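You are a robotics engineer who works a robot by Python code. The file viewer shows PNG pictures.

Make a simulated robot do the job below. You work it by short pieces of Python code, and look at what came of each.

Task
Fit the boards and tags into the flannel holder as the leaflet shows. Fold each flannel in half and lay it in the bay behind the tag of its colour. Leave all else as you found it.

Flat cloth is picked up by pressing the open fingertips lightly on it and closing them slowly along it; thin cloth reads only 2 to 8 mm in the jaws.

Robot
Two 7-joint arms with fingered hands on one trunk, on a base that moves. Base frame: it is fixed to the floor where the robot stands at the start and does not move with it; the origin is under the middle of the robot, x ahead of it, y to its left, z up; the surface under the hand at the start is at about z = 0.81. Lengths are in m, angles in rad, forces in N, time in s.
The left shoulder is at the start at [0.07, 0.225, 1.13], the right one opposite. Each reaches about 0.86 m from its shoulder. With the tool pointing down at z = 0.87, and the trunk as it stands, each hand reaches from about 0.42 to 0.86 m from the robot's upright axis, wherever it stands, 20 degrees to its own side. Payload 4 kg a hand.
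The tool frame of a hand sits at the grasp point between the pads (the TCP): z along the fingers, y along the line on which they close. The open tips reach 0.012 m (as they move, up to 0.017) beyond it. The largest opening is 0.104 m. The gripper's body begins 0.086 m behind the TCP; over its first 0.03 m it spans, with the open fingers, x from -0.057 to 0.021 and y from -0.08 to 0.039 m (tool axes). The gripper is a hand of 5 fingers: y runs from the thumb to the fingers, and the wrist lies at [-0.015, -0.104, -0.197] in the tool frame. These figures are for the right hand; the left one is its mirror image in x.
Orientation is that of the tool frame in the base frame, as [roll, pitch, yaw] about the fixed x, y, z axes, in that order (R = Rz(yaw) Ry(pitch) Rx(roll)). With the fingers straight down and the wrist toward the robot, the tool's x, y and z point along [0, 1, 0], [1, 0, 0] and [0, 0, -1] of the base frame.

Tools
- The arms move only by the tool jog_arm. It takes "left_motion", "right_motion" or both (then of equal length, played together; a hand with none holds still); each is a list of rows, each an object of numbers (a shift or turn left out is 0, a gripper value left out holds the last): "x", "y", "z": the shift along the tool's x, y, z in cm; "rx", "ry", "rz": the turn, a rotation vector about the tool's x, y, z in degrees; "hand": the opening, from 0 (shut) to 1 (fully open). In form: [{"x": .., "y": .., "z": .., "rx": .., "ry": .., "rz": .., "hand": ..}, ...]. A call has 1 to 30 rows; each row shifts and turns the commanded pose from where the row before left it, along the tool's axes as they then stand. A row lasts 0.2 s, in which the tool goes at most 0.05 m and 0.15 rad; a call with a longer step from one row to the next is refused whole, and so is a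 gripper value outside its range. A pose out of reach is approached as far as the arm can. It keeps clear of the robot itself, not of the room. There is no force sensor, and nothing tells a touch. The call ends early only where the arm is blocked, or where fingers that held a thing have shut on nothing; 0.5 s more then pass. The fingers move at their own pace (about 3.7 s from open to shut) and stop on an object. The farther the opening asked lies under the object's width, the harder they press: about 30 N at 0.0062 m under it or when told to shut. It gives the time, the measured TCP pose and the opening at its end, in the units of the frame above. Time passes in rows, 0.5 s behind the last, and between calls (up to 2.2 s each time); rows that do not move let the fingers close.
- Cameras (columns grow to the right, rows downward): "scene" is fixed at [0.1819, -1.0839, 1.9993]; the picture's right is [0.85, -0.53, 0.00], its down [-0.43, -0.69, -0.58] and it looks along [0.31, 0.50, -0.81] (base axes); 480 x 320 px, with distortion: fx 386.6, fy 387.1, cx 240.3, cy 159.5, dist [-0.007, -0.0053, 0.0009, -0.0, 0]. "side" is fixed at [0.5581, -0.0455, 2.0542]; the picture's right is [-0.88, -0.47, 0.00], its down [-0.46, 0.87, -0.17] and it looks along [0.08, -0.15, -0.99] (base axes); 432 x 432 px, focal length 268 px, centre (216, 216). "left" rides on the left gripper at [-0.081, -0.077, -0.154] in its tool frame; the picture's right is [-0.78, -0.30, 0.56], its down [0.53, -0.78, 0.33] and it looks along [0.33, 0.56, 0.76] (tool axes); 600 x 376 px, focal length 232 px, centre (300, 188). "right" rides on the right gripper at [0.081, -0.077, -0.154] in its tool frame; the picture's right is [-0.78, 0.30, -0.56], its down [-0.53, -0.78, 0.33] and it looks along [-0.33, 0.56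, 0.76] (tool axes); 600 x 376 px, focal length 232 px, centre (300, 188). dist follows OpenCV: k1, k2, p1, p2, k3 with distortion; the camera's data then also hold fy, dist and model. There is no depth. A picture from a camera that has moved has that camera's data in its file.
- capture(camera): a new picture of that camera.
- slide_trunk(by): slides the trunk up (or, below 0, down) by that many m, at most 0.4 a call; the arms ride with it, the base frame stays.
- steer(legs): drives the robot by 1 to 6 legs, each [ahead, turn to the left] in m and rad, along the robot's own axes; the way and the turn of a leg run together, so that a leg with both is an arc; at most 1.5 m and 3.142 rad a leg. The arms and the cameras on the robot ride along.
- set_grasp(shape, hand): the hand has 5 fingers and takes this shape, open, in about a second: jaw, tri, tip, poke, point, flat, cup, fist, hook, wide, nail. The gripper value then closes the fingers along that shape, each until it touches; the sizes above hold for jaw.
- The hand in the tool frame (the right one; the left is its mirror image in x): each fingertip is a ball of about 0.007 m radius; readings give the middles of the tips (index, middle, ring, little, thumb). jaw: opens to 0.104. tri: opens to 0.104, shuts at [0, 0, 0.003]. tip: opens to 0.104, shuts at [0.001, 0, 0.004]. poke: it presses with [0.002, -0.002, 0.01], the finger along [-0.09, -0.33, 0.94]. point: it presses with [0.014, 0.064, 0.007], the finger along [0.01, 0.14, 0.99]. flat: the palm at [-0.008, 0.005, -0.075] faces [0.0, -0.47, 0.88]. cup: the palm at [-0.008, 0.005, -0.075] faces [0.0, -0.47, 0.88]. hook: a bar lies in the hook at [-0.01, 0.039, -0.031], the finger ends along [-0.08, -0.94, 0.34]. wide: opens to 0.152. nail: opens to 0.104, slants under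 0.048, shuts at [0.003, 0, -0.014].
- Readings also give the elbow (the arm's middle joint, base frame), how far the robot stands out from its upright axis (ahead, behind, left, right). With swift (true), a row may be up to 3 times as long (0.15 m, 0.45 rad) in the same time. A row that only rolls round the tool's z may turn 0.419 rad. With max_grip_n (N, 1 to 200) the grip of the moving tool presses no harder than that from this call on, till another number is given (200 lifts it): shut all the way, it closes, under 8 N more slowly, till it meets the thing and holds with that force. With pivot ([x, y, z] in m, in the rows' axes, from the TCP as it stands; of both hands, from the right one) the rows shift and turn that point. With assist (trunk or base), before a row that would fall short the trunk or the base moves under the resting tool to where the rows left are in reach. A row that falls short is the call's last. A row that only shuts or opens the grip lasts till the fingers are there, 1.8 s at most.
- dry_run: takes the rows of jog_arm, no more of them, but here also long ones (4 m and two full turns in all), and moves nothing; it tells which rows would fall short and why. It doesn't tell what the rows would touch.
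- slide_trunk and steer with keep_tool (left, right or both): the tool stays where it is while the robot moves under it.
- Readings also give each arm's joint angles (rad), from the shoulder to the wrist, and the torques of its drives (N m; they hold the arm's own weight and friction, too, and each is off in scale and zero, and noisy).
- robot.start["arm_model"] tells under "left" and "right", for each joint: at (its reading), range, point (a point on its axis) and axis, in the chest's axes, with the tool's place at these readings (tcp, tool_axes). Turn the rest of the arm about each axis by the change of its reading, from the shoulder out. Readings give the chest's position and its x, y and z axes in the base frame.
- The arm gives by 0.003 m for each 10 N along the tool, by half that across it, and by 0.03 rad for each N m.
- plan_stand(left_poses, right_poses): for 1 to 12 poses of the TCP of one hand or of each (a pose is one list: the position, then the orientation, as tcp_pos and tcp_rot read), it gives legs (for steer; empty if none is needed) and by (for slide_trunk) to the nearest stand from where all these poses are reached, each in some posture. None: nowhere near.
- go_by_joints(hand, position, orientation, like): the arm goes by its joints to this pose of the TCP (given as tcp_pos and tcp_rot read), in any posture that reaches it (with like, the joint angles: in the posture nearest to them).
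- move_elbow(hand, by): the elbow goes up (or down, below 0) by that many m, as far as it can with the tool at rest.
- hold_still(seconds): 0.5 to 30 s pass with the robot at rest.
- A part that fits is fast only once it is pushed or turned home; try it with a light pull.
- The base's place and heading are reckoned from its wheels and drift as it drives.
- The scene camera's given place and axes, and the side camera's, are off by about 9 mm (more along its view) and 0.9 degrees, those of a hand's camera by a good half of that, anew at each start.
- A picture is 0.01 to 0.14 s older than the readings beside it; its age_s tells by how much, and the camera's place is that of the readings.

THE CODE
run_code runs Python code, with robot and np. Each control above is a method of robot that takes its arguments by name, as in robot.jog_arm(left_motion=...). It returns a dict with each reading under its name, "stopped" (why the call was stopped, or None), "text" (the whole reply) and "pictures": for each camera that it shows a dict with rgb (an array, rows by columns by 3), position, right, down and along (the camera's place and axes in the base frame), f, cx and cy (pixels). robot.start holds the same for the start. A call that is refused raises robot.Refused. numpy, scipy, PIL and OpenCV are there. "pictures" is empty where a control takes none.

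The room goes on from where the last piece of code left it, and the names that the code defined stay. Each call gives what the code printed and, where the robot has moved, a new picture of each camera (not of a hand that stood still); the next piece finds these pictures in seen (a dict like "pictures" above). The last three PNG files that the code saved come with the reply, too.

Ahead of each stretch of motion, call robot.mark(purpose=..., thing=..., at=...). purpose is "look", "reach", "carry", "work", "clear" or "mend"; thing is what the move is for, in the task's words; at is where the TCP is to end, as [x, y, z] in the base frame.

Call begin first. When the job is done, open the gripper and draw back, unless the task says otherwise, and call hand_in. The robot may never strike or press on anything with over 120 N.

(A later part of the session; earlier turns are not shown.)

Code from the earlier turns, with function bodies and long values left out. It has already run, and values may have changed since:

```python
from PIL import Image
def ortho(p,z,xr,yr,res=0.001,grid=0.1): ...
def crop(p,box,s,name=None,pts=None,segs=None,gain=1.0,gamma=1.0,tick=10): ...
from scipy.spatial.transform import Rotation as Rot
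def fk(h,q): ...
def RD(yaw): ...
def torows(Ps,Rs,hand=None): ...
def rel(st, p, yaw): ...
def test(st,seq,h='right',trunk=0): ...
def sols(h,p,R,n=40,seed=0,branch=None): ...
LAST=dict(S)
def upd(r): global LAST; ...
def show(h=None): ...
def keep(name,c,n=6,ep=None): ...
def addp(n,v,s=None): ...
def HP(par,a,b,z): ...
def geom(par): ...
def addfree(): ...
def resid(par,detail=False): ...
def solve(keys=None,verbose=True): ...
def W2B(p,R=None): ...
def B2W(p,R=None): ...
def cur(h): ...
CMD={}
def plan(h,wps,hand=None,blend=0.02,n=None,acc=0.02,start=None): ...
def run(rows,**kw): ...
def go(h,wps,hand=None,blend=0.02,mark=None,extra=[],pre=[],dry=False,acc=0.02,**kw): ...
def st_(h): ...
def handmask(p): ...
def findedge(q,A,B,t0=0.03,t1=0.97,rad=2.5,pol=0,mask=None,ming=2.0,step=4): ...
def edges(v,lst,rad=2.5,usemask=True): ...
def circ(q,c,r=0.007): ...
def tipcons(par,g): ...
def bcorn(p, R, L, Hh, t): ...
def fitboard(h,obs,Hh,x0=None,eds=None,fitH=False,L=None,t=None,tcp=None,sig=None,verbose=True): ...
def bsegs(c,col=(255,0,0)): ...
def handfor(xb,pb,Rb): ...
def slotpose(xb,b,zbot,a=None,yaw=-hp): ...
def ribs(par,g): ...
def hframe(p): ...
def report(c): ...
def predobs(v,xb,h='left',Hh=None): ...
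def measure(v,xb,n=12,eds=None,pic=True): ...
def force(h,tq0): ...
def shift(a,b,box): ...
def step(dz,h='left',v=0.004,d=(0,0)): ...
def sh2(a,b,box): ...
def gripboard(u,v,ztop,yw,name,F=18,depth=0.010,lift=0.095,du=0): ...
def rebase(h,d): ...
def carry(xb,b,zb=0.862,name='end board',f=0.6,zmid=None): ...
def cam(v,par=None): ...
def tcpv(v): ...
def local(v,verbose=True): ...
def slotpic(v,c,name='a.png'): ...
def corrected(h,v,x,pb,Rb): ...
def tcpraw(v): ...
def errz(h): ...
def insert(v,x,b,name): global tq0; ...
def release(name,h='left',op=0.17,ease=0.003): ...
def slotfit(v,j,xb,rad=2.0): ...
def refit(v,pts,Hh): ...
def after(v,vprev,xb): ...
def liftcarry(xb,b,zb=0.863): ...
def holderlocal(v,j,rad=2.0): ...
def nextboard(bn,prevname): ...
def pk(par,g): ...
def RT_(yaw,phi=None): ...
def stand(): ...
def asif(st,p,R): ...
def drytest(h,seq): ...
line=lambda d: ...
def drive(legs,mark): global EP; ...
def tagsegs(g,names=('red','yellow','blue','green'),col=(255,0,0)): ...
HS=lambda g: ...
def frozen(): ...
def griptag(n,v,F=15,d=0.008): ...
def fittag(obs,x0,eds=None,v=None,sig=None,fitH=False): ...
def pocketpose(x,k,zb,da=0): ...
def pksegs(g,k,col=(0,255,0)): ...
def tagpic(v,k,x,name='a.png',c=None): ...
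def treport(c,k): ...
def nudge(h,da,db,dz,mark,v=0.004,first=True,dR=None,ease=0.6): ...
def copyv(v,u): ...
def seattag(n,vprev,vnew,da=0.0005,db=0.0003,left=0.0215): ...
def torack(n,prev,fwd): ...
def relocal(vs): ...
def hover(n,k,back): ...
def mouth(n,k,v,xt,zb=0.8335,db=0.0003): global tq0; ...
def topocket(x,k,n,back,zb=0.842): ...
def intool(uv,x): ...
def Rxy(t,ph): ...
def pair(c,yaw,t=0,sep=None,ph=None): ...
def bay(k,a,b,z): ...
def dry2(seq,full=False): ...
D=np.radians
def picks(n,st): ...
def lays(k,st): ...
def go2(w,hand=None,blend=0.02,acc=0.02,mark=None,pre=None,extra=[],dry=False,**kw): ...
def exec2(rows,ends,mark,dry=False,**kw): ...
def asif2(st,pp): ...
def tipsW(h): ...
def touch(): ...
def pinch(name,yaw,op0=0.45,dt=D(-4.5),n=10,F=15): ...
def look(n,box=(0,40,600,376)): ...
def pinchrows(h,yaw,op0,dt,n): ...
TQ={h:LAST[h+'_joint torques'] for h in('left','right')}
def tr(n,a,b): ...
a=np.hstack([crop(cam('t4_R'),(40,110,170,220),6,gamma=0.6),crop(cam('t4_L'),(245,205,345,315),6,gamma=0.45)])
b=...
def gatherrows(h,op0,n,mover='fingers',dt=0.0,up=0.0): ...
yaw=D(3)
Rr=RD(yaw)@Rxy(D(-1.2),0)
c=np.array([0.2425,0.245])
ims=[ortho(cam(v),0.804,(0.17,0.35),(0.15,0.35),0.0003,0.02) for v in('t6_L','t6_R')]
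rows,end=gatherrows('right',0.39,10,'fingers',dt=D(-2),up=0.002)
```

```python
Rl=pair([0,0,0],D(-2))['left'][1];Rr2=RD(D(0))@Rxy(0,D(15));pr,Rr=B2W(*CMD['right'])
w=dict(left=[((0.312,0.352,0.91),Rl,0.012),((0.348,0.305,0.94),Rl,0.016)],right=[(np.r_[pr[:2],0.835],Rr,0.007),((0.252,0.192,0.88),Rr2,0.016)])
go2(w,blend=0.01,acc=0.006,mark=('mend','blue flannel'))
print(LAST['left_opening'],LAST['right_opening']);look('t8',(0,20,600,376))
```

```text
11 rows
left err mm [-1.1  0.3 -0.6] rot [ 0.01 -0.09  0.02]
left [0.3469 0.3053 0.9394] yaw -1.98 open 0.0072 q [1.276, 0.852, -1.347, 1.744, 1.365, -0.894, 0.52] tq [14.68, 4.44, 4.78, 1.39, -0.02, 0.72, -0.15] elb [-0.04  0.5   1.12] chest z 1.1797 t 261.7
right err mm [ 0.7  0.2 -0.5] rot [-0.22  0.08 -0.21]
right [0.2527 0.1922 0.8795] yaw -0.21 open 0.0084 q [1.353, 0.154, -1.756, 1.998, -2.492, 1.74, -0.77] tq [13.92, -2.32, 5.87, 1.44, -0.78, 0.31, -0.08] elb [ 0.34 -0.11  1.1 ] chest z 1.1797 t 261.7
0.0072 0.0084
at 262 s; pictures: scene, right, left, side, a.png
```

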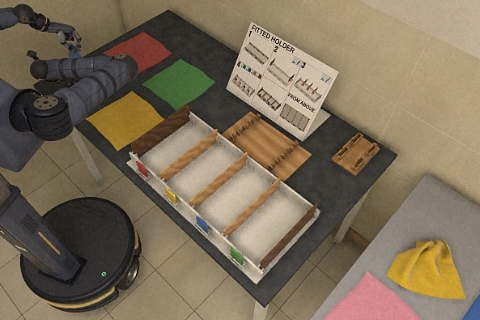

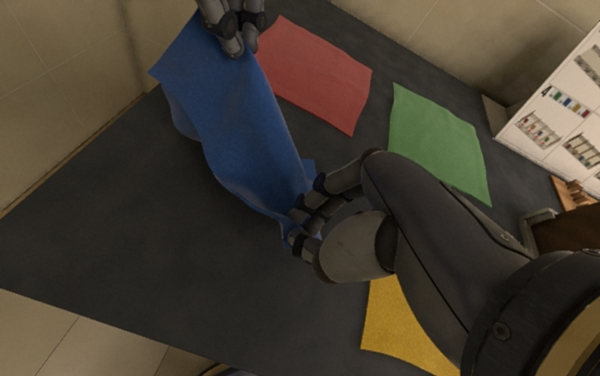

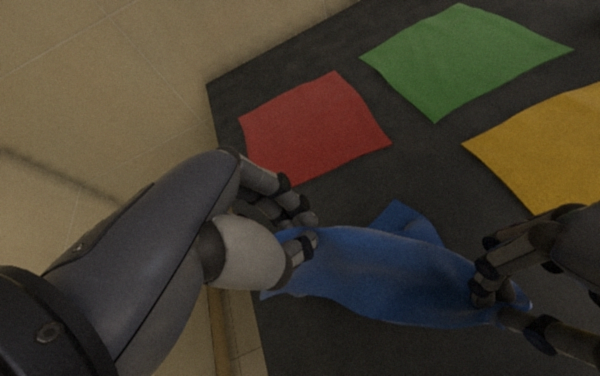

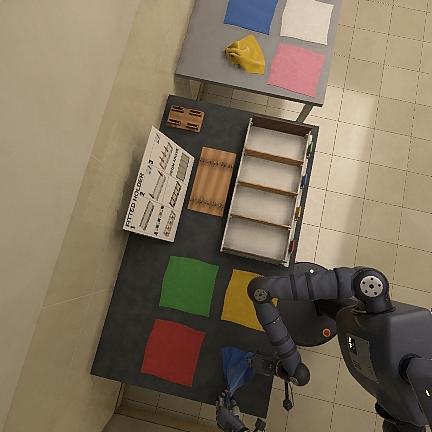

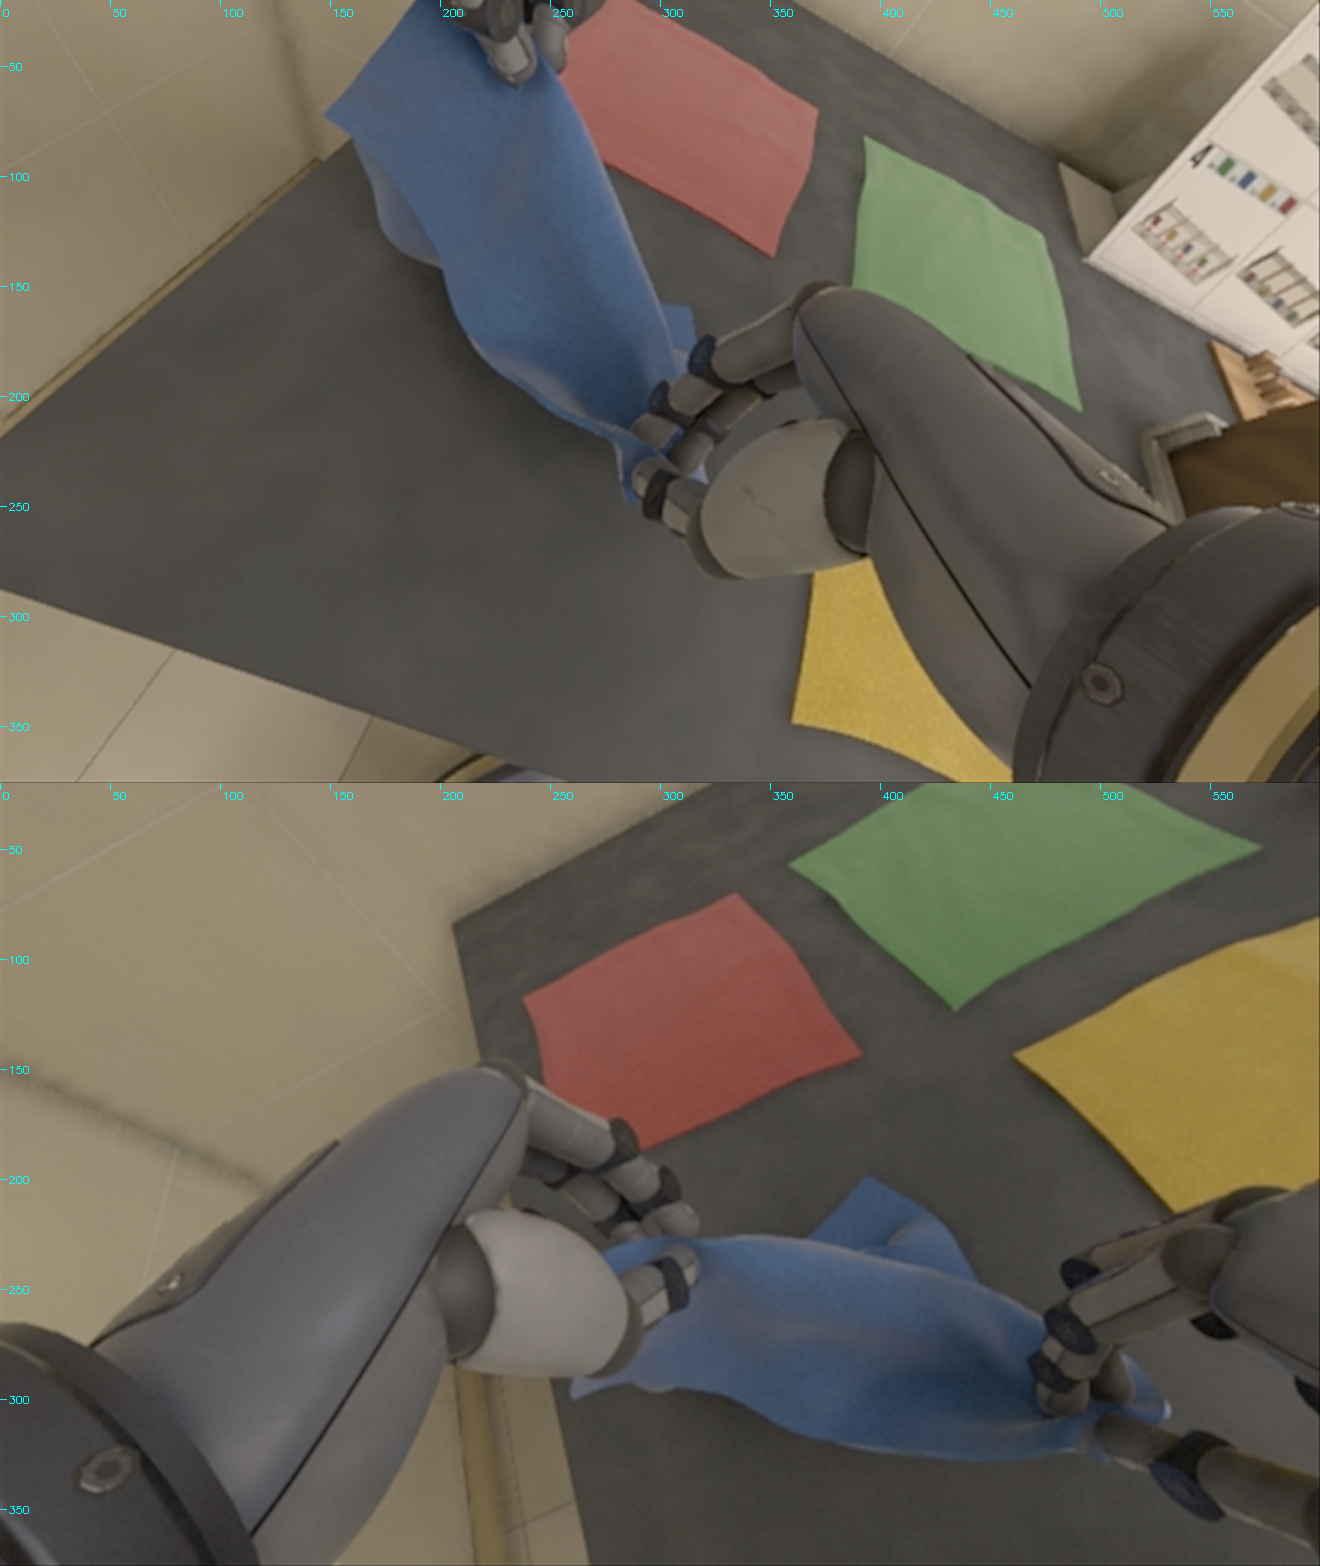

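```python
w=dict(left=[((0.325,0.305,0.915),Rl,0.012),((0.288,0.308,0.872),Rl,0.012)],right=[((0.205,0.178,0.845),Rr2,0.012)])
go2(w,blend=0.01,acc=0.006,mark=('mend','blue flannel'))
print(LAST['left_opening'],LAST['right_opening']);look('t9',(0,20,600,376));keep('sideT','side',12)
ims=[ortho(cam(v),0.804,(0.15,0.47),(0.08,0.46),0.0006,0.05) for v in('t9_L','t9_R','sideT')]
Image.fromarray((255*(np.hstack(ims)/255.)**0.6).astype(np.uint8)).save('b.png')
```

```text
9 rows
left err mm [-0.7  0.4 -0.8] rot [ 0.01 -0.09  0.02]
left [0.2873 0.3084 0.8712] yaw -1.98 open 0.0072 q [1.112, 0.995, -1.389, 1.89, 1.23, -0.744, 0.557] tq [12.47, 6.0, 4.17, 1.89, -0.09, 0.7, -0.11] elb [-0.1   0.51  1.1 ] chest z 1.1801 t 264.1
right err mm [ 1.1 -0.1 -0.5] rot [-0.22  0.08 -0.21]
right [0.2061 0.1779 0.8445] yaw -0.21 open 0.0084 q [1.319, 0.075, -1.887, 2.044, -2.529, 1.778, -0.597] tq [13.14, -2.75, 5.71, 1.66, -0.81, 0.31, 0.0] elb [ 0.33 -0.09  1.09] chest z 1.1801 t 264.1
0.0072 0.0084
at 264 s; pictures: scene, right, left, side, a.png, b.png
```

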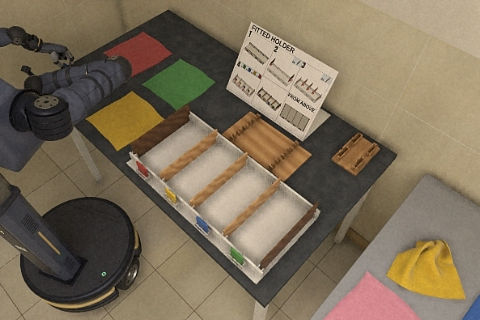

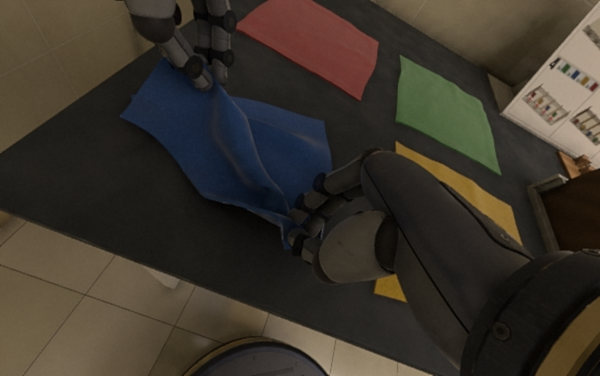

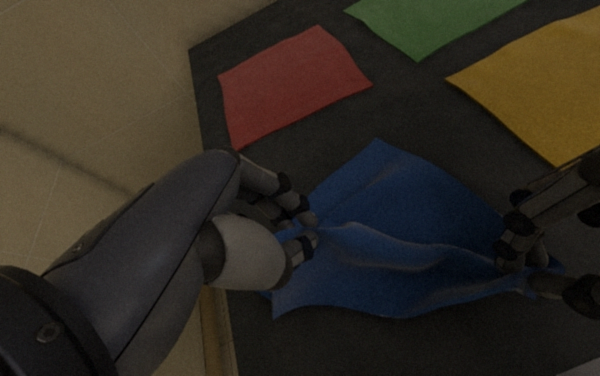

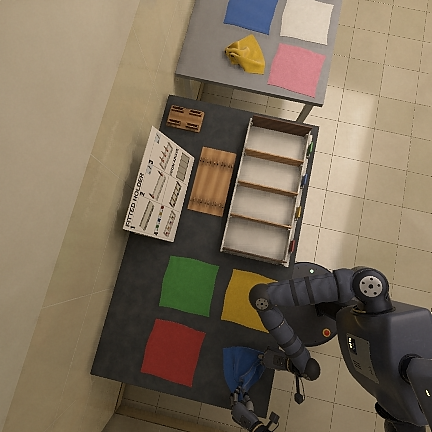

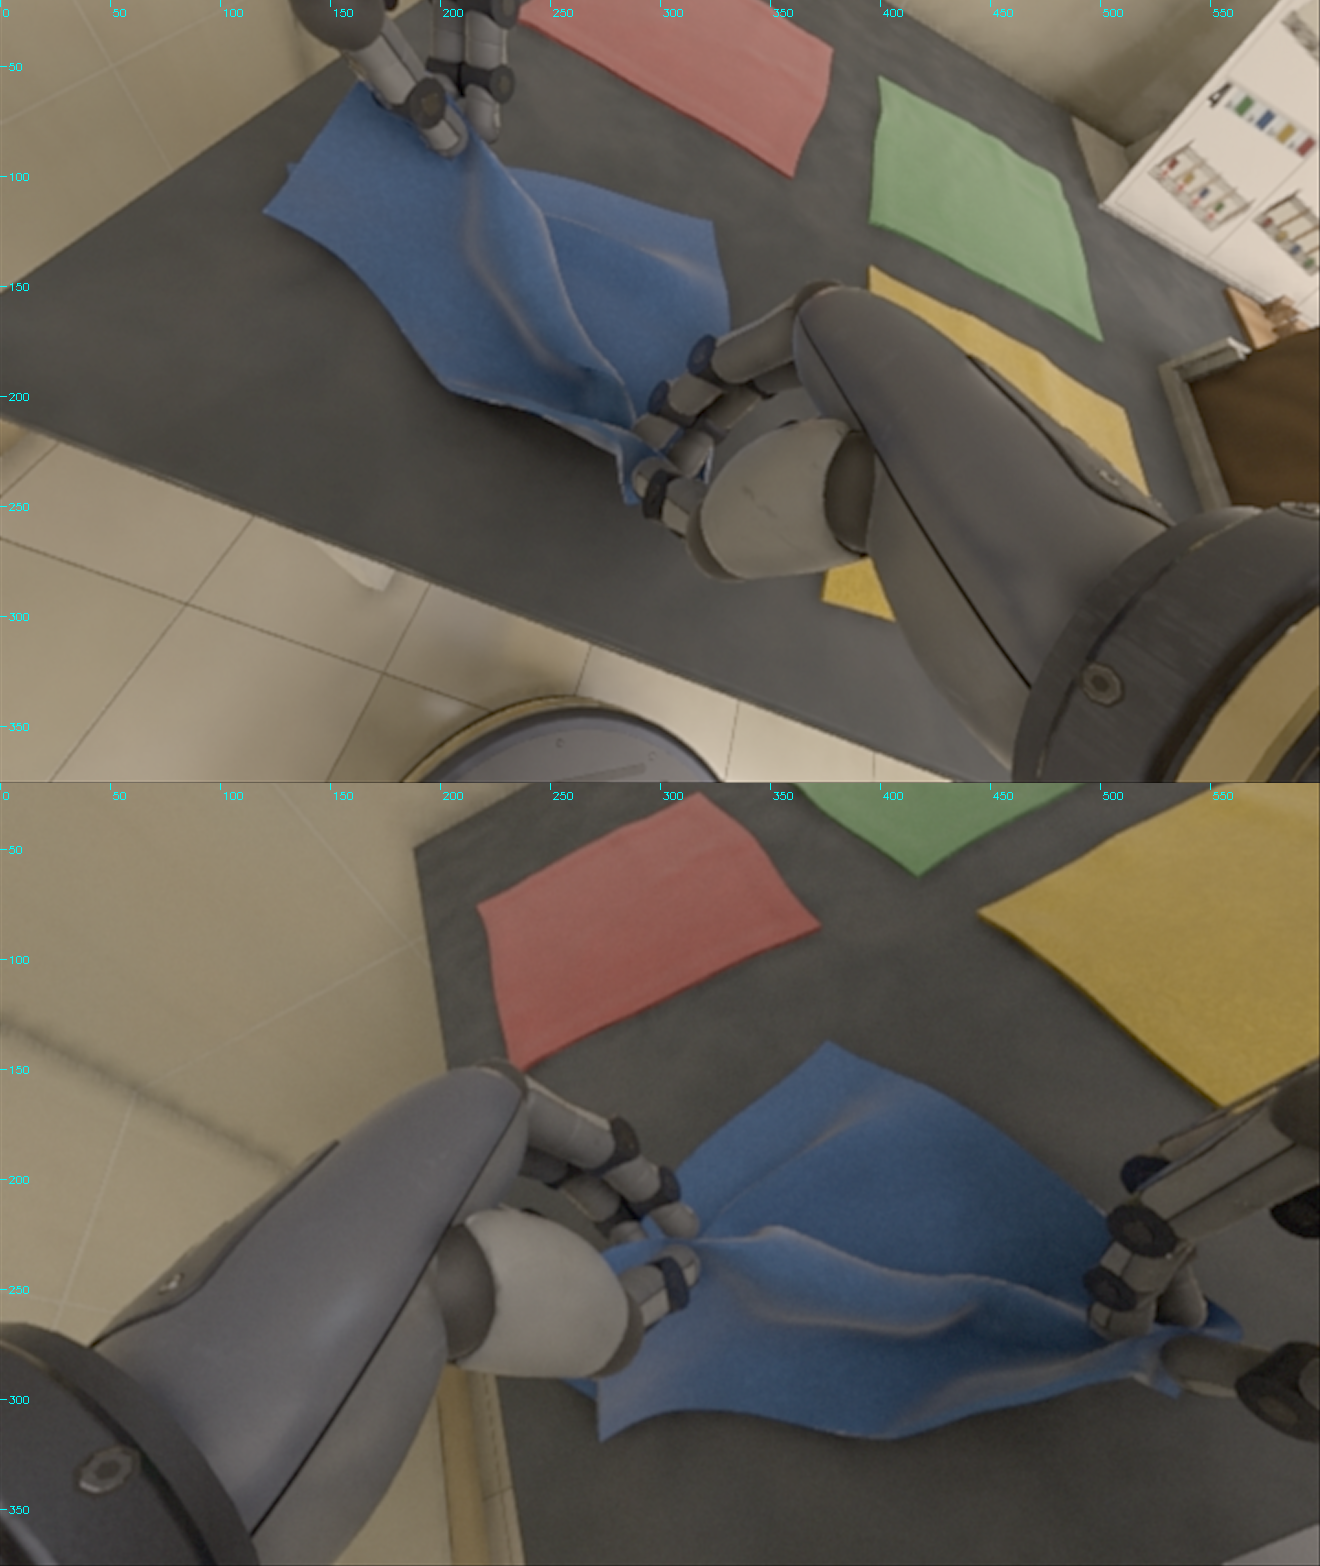

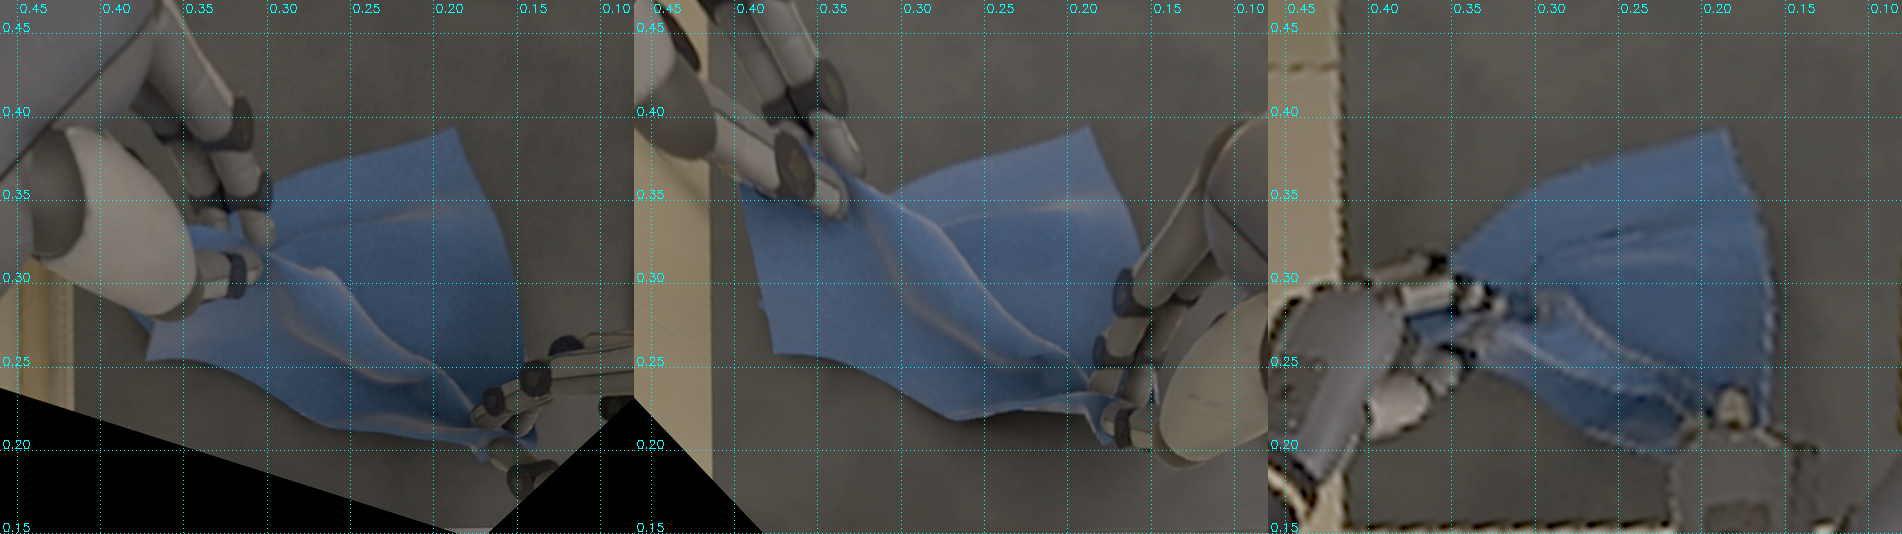

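```python
w=dict(left=[((0.27,0.308,0.886),Rl,0.012),((0.245,0.308,0.882),Rl,0.012),((0.25,0.306,0.862),Rl,0.01),((0.283,0.303,0.832),Rl,0.01)],right=[((0.192,0.172,0.85),Rr2,0.012),((0.198,0.17,0.845),Rr2,0.012)])
go2(w,blend=0.008,acc=0.008,mark=('mend','blue flannel'))
pl,Rl_=B2W(*CMD['left'])
rows,end=plan('left',[(pl+[0.008,0,0.02],Rl_,0.01),((0.27,0.335,0.90),RD(D(-30))@Rxy(D(-1),D(-5)),0.02)],None,0.01)
robot.mark(purpose='clear',thing='blue flannel',at=list(map(float,end[0])))
CMD['left']=end;run({'left':[{'hand':0.2},{},{'hand':0.39}]+rows})
print(LAST['left_opening'],LAST['right_opening']);look('t10',(0,20,600,376));keep('sideT','side',12)
ims=[ortho(cam(v),0.804,(0.15,0.47),(0.08,0.46),0.0006,0.05) for v in('t10_L','t10_R','sideT')]
Image.fromarray((255*(np.hstack(ims)/255.)**0.6).astype(np.uint8)).save('b.png')
```

```text
11 rows
left err mm [-0.6  0.5 -0.9] rot [-0.11 -0.02  0.05]
left [0.2824 0.3035 0.8311] yaw -1.95 open 0.0072 q [1.061, 0.976, -1.442, 1.859, 1.157, -0.663, 0.578] tq [12.43, 6.2, 4.09, 2.11, -0.09, 0.68, -0.11] elb [-0.1   0.5   1.08] chest z 1.1788 t 266.7
right err mm [ 1.7  0.2 -0.1] rot [-0.22  0.08 -0.21]
right [0.1997 0.1702 0.8449] yaw -0.21 open 0.0084 q [1.368, 0.058, -1.932, 2.077, -2.489, 1.768, -0.527] tq [12.57, -2.45, 5.31, 1.04, -0.75, 0.5, 0.01] elb [ 0.33 -0.09  1.11] chest z 1.1788 t 266.7
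0.041 0.0084
at 271 s; pictures: scene, right, left, side, a.png, b.png
```

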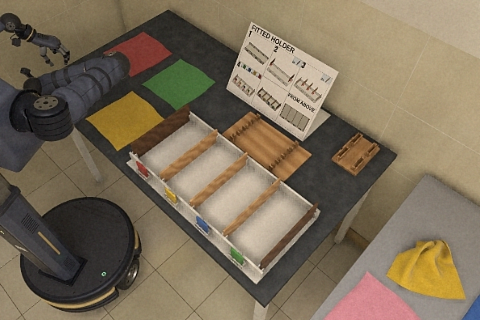

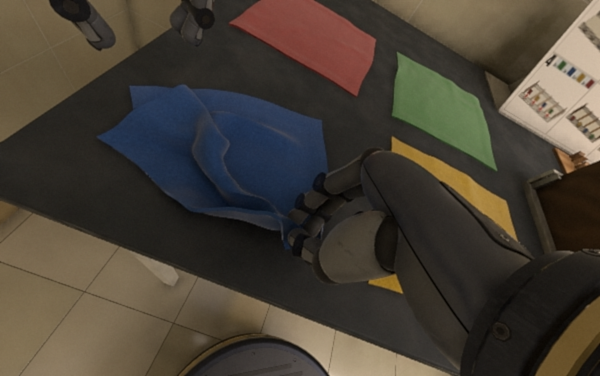

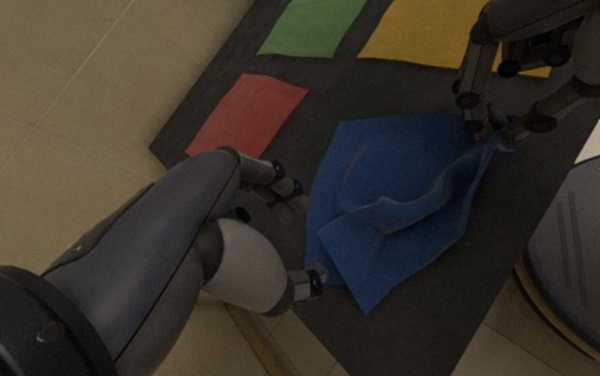

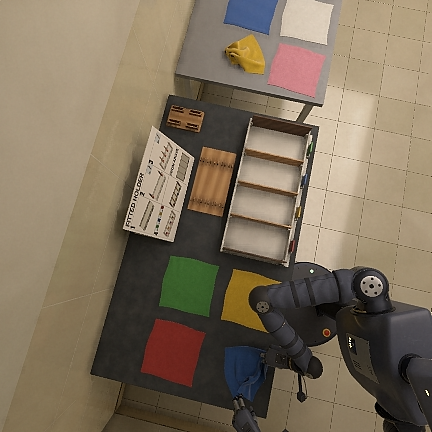

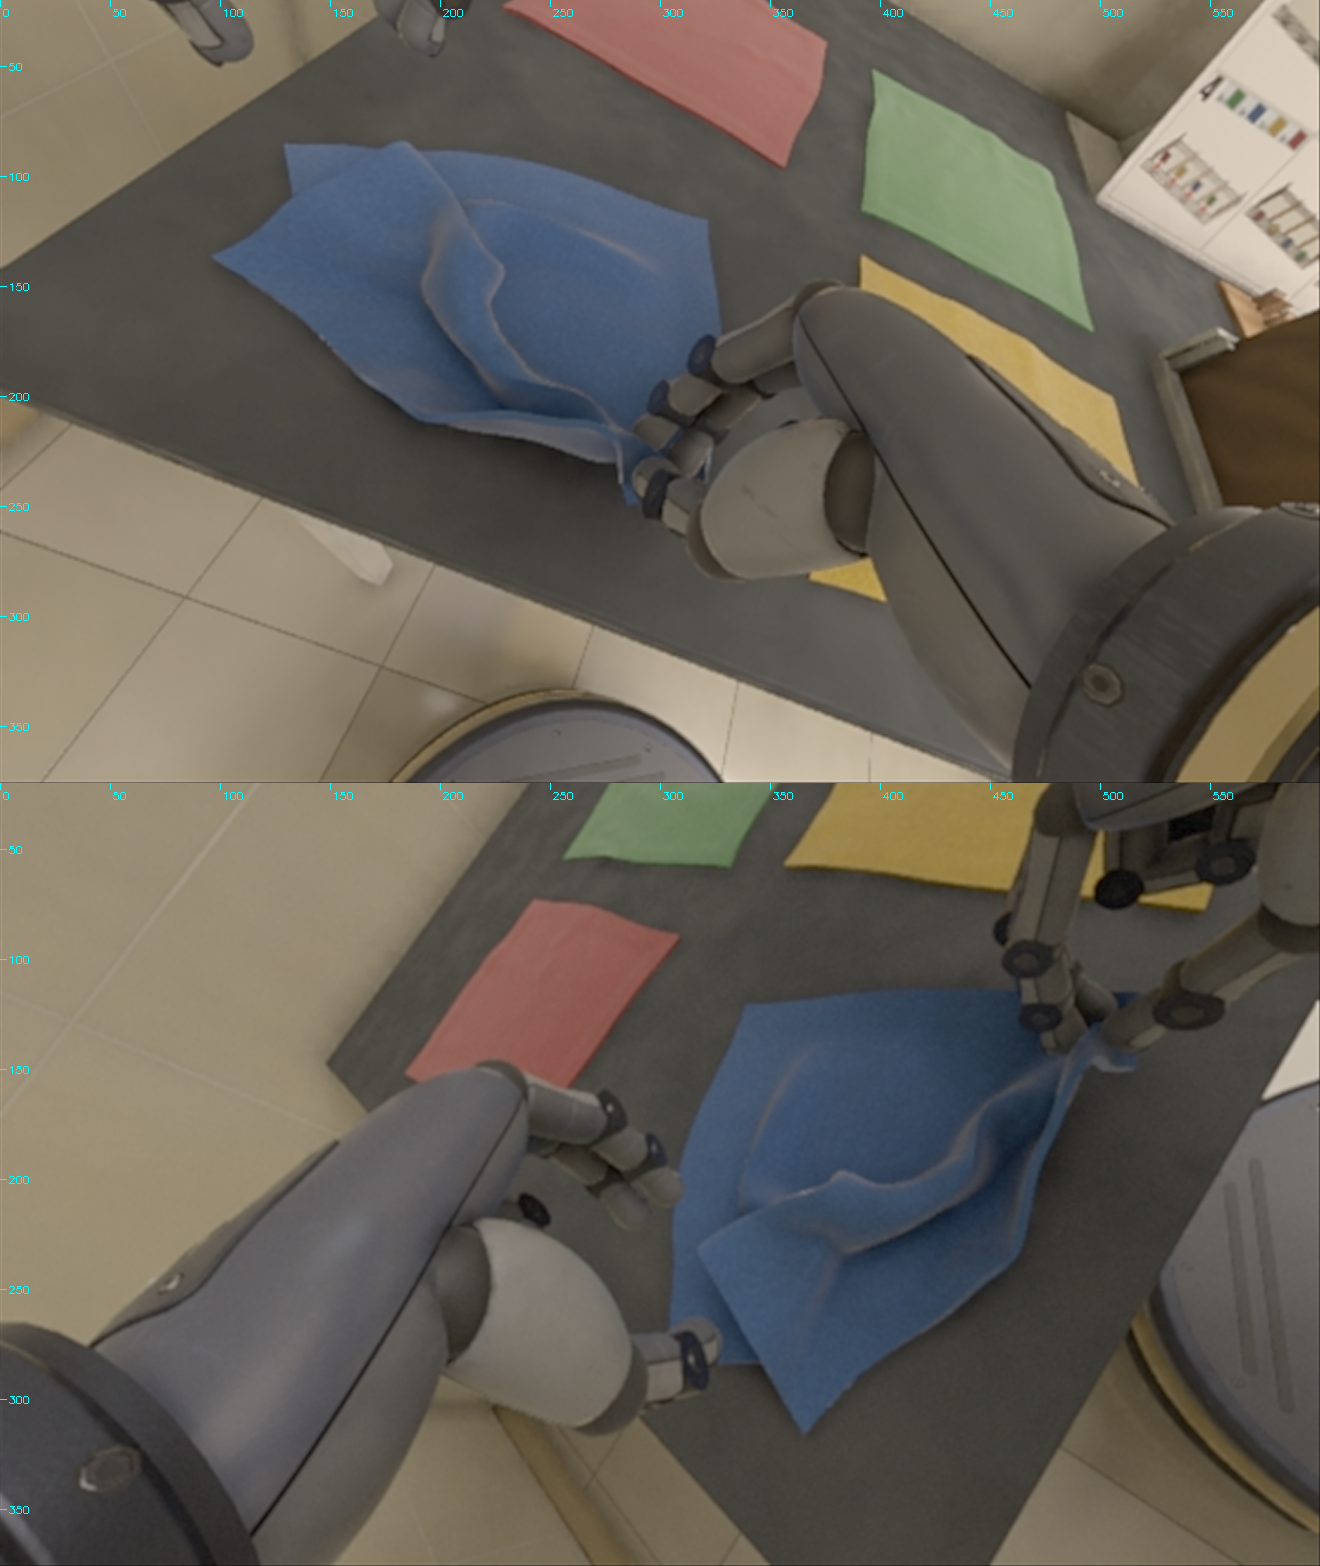

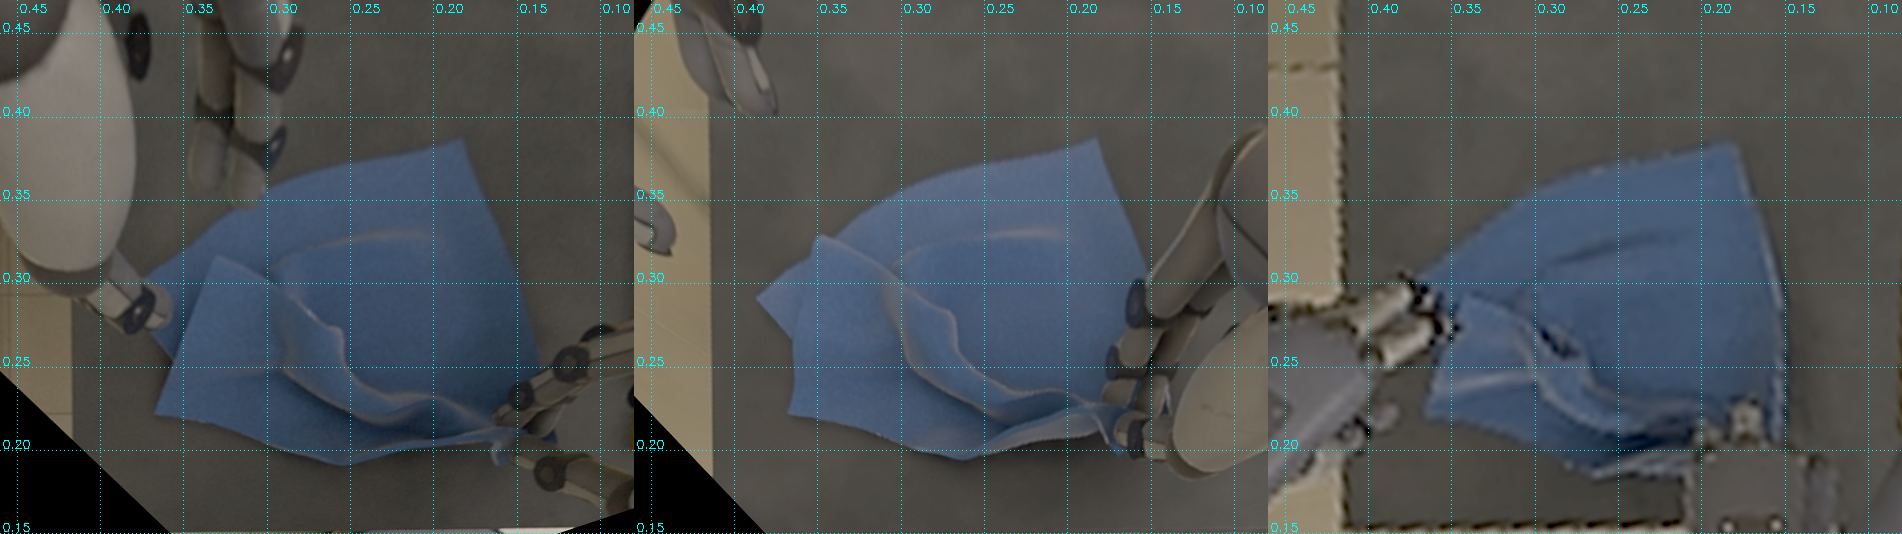

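```python
print(tr('t10',(96,137),(366,316)))
yaw=D(-70);e=np.array([np.cos(yaw),np.sin(yaw)]);th=np.array([0.2255,0.3595]);c=th+e*0.0272
Rl=RD(yaw)@Rxy(D(-1.4),0)
TQ['left']=LAST['left_joint torques']
r=go('left',[((*(c-e*0.008),0.855),Rl,0.02),((*c,0.822),Rl,0.01)],blend=0.01,mark=('mend','blue flannel'))
TQ['left']=LAST['left_joint torques']
print(LAST['left_opening'],(tipsW('left')-[0,0,0.007]).round(4));look('t11',(0,20,600,376))
ims=[ortho(cam(v),0.804,(0.17,0.35),(0.22,0.42),0.0003,0.02) for v in('t11_L','t11_R')]
Image.fromarray((255*(np.hstack(ims)/255.)**0.6).astype(np.uint8)).save('b.png')
```

```text
(array([0.2212, 0.367 , 0.8048]), [array([-0.,  0.]), array([-0., -0.])])
16 rows; err mm [-0.3  0.1 -0.6] rot deg [ 0.05  0.15 -0.08]
left [0.2345 0.334  0.8214] yaw -70.07 open 0.041 q [1.072, 0.942, -1.377, 1.628, 1.895, -1.045, -1.19] tq [13.04, 6.04, 3.78, 1.61, 0.53, 0.15, -0.09] elb [-0.09  0.5   1.08] chest z 1.1797 t 274.9
0.041 [[0.2351 0.3044 0.8108]
 [0.253  0.3105 0.8116]
 [0.2561 0.3506 0.8694]
 [0.2666 0.3558 0.8768]
 [0.2253 0.3602 0.8104]]
at 275 s; pictures: scene, left, side, a.png, b.png
```

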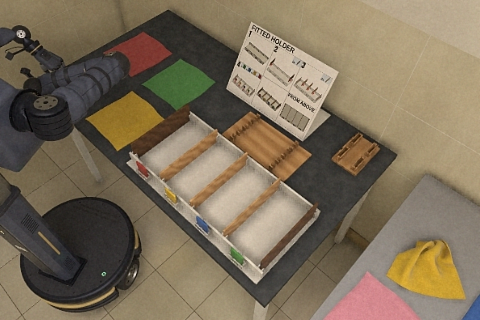

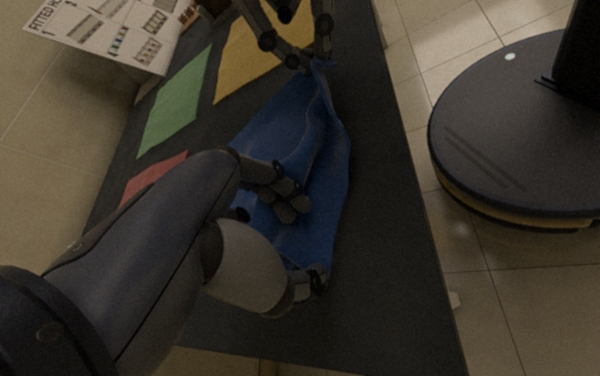

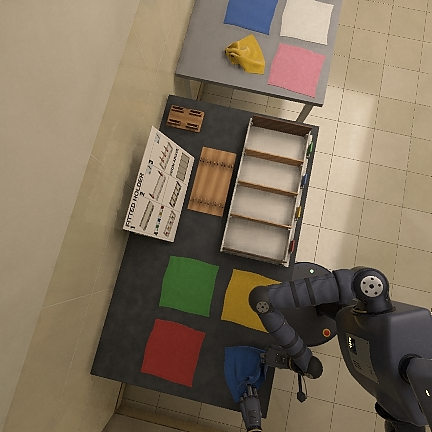

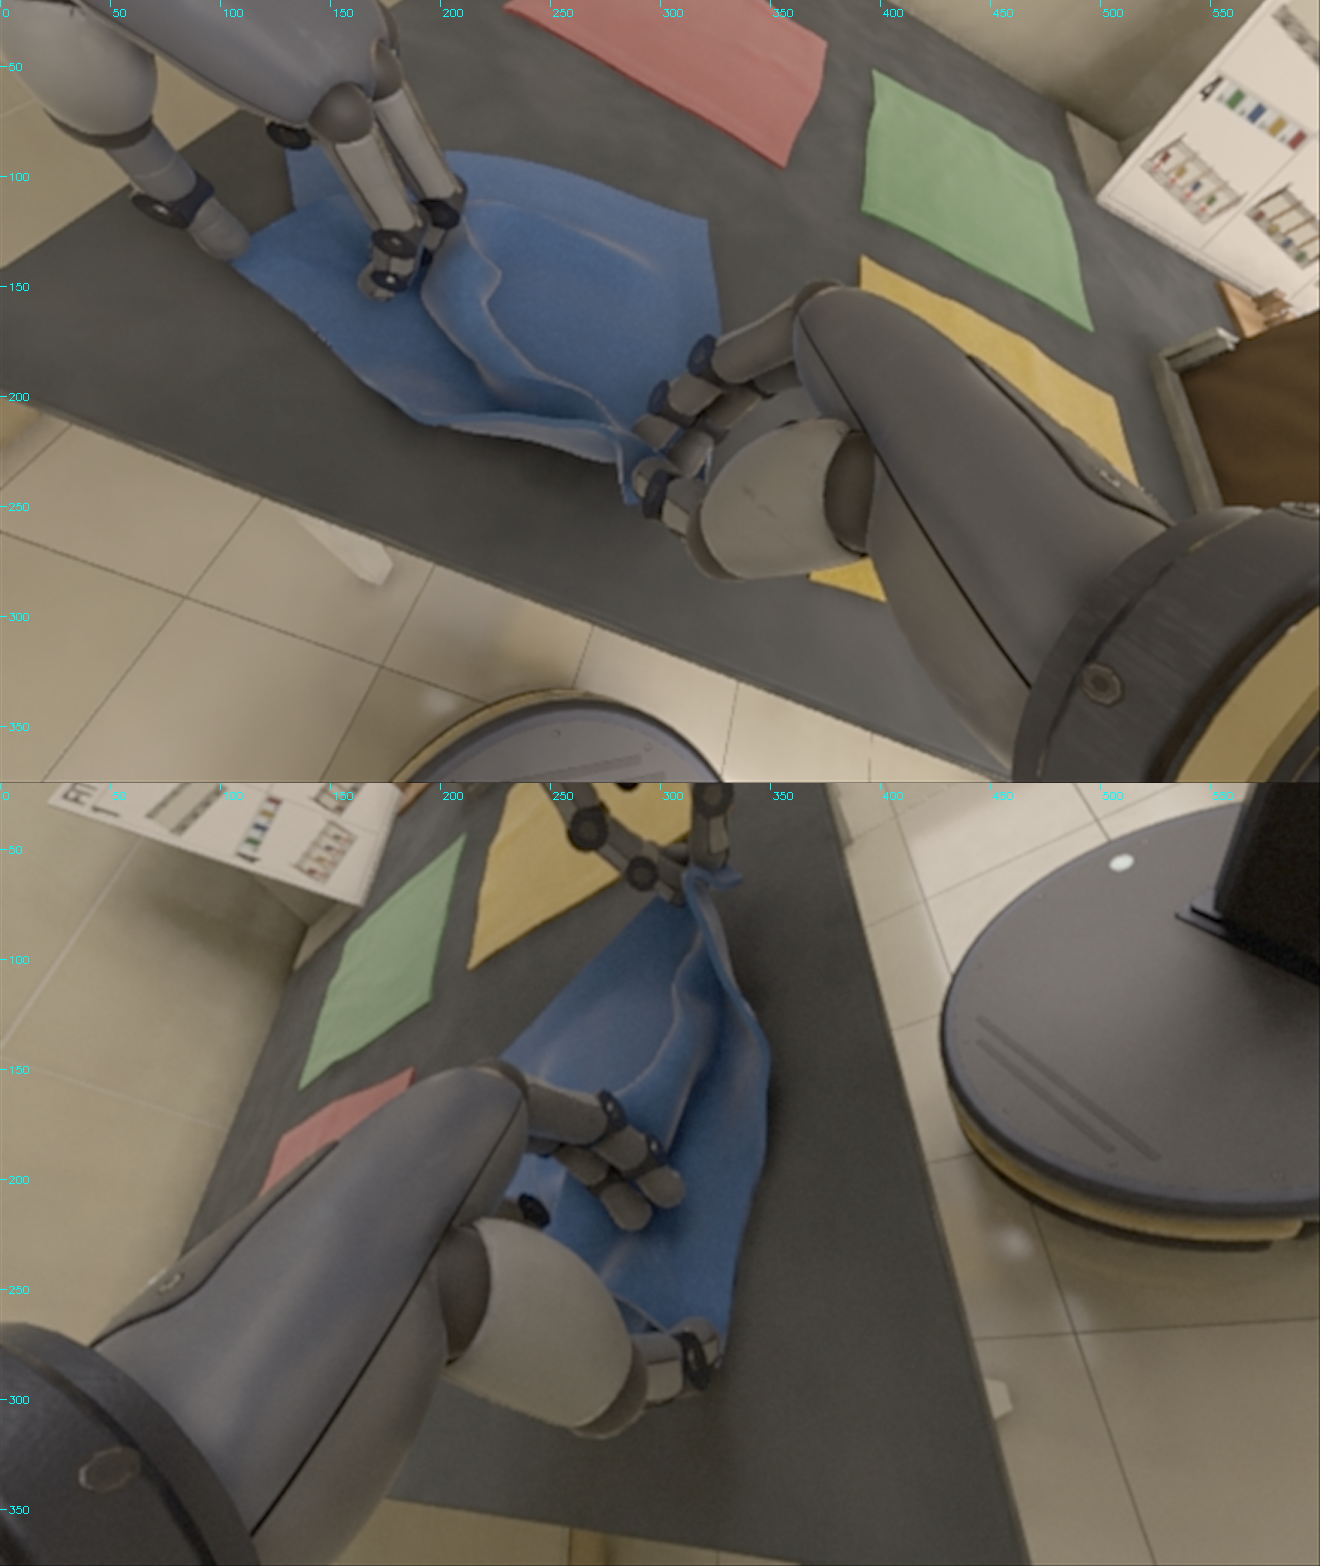

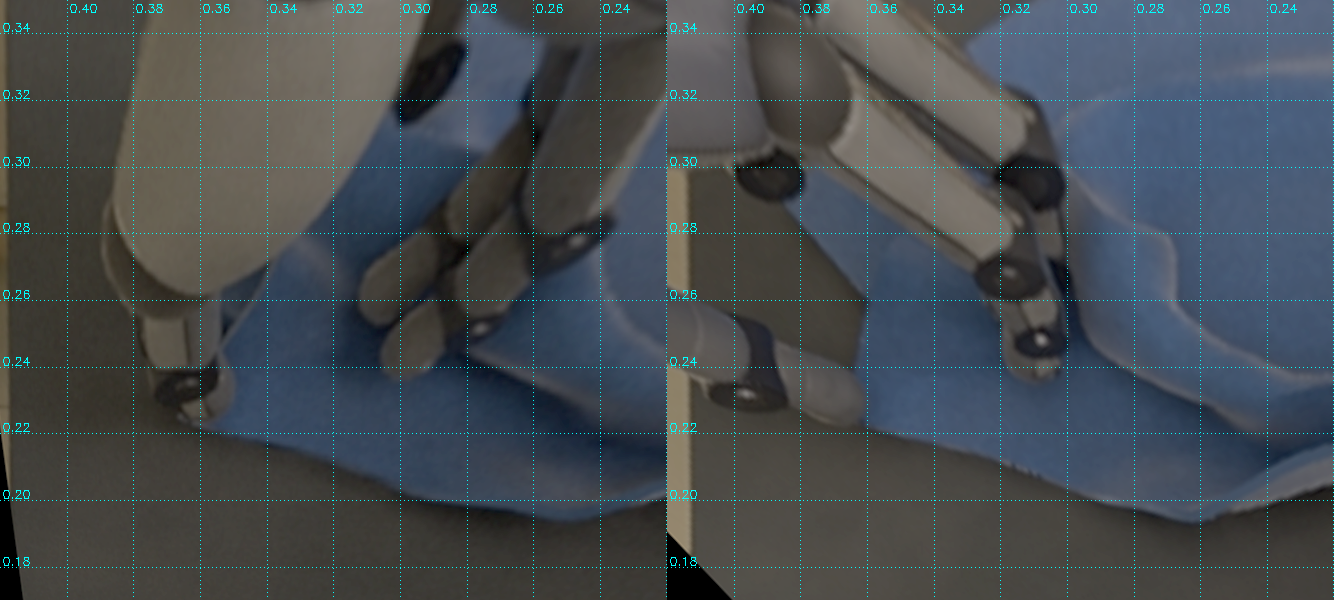

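```python
c2=c+[0.0005,-0.001]
go('left',[((*c2,0.8085),Rl,0.005)],mark=('mend','blue flannel'))
tz=tipsW('left')[[0,1,4]]-[0,0,0.007];print(errz('left'),force('left',TQ['left']),tz.round(4))
if tz[2,2]<0.8042:
    rows,end=gatherrows('left',0.39,10,'thumb',dt=D(-2),up=0.002)
    robot.mark(purpose='work',thing='blue flannel',at=list(map(float,end[0])))
    CMD['left']=end;run({'left':rows+[{},{}]},max_grip_n=15)
    print(errz('left'),force('left',TQ['left']),(tipsW('left')[[0,1,4]]-[0,0,0.007]).round(4),LAST['left_opening'],LAST['left_fingertips'])
look('t12',(0,20,600,376))
Image.fromarray(np.hstack([crop(cam('t12_R'),(95,80,235,200),7,gamma=0.55),crop(cam('t12_L'),(240,170,360,290),7,gamma=0.5)])).save('b.png')
```

```text
3 rows; err mm [-0.1 -0.2  5.3] rot deg [-0.1  -0.23 -0.08]
left [0.2352 0.3327 0.8138] yaw -70.08 open 0.0422 q [1.052, 0.932, -1.375, 1.611, 1.894, -1.033, -1.21] tq [9.68, 6.63, 0.91, 0.43, -0.42, 0.05, -0.2] elb [-0.09  0.5   1.08] chest z 1.18 t 275.7
5.300000000000082 [-0.5 -0.5  8.6] [[0.2357 0.3031 0.8032]
 [0.2537 0.3104 0.8046]
 [0.225  0.3601 0.803 ]]
2.300000000000302 [-0.5  0.2  3.9] [[0.2352 0.3021 0.8037]
 [0.2517 0.312  0.8045]
 [0.2366 0.3205 0.8044]] 0.0087 [[-0.0095, 0.0114, 0.0027], [0.0093, 0.0077, 0.0018], [0.0251, -0.0056, -0.0658], [0.037, -0.0063, -0.0712], [-0.002, -0.0054, 0.0011]]
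at 279 s; pictures: scene, left, side, a.png, b.png
```

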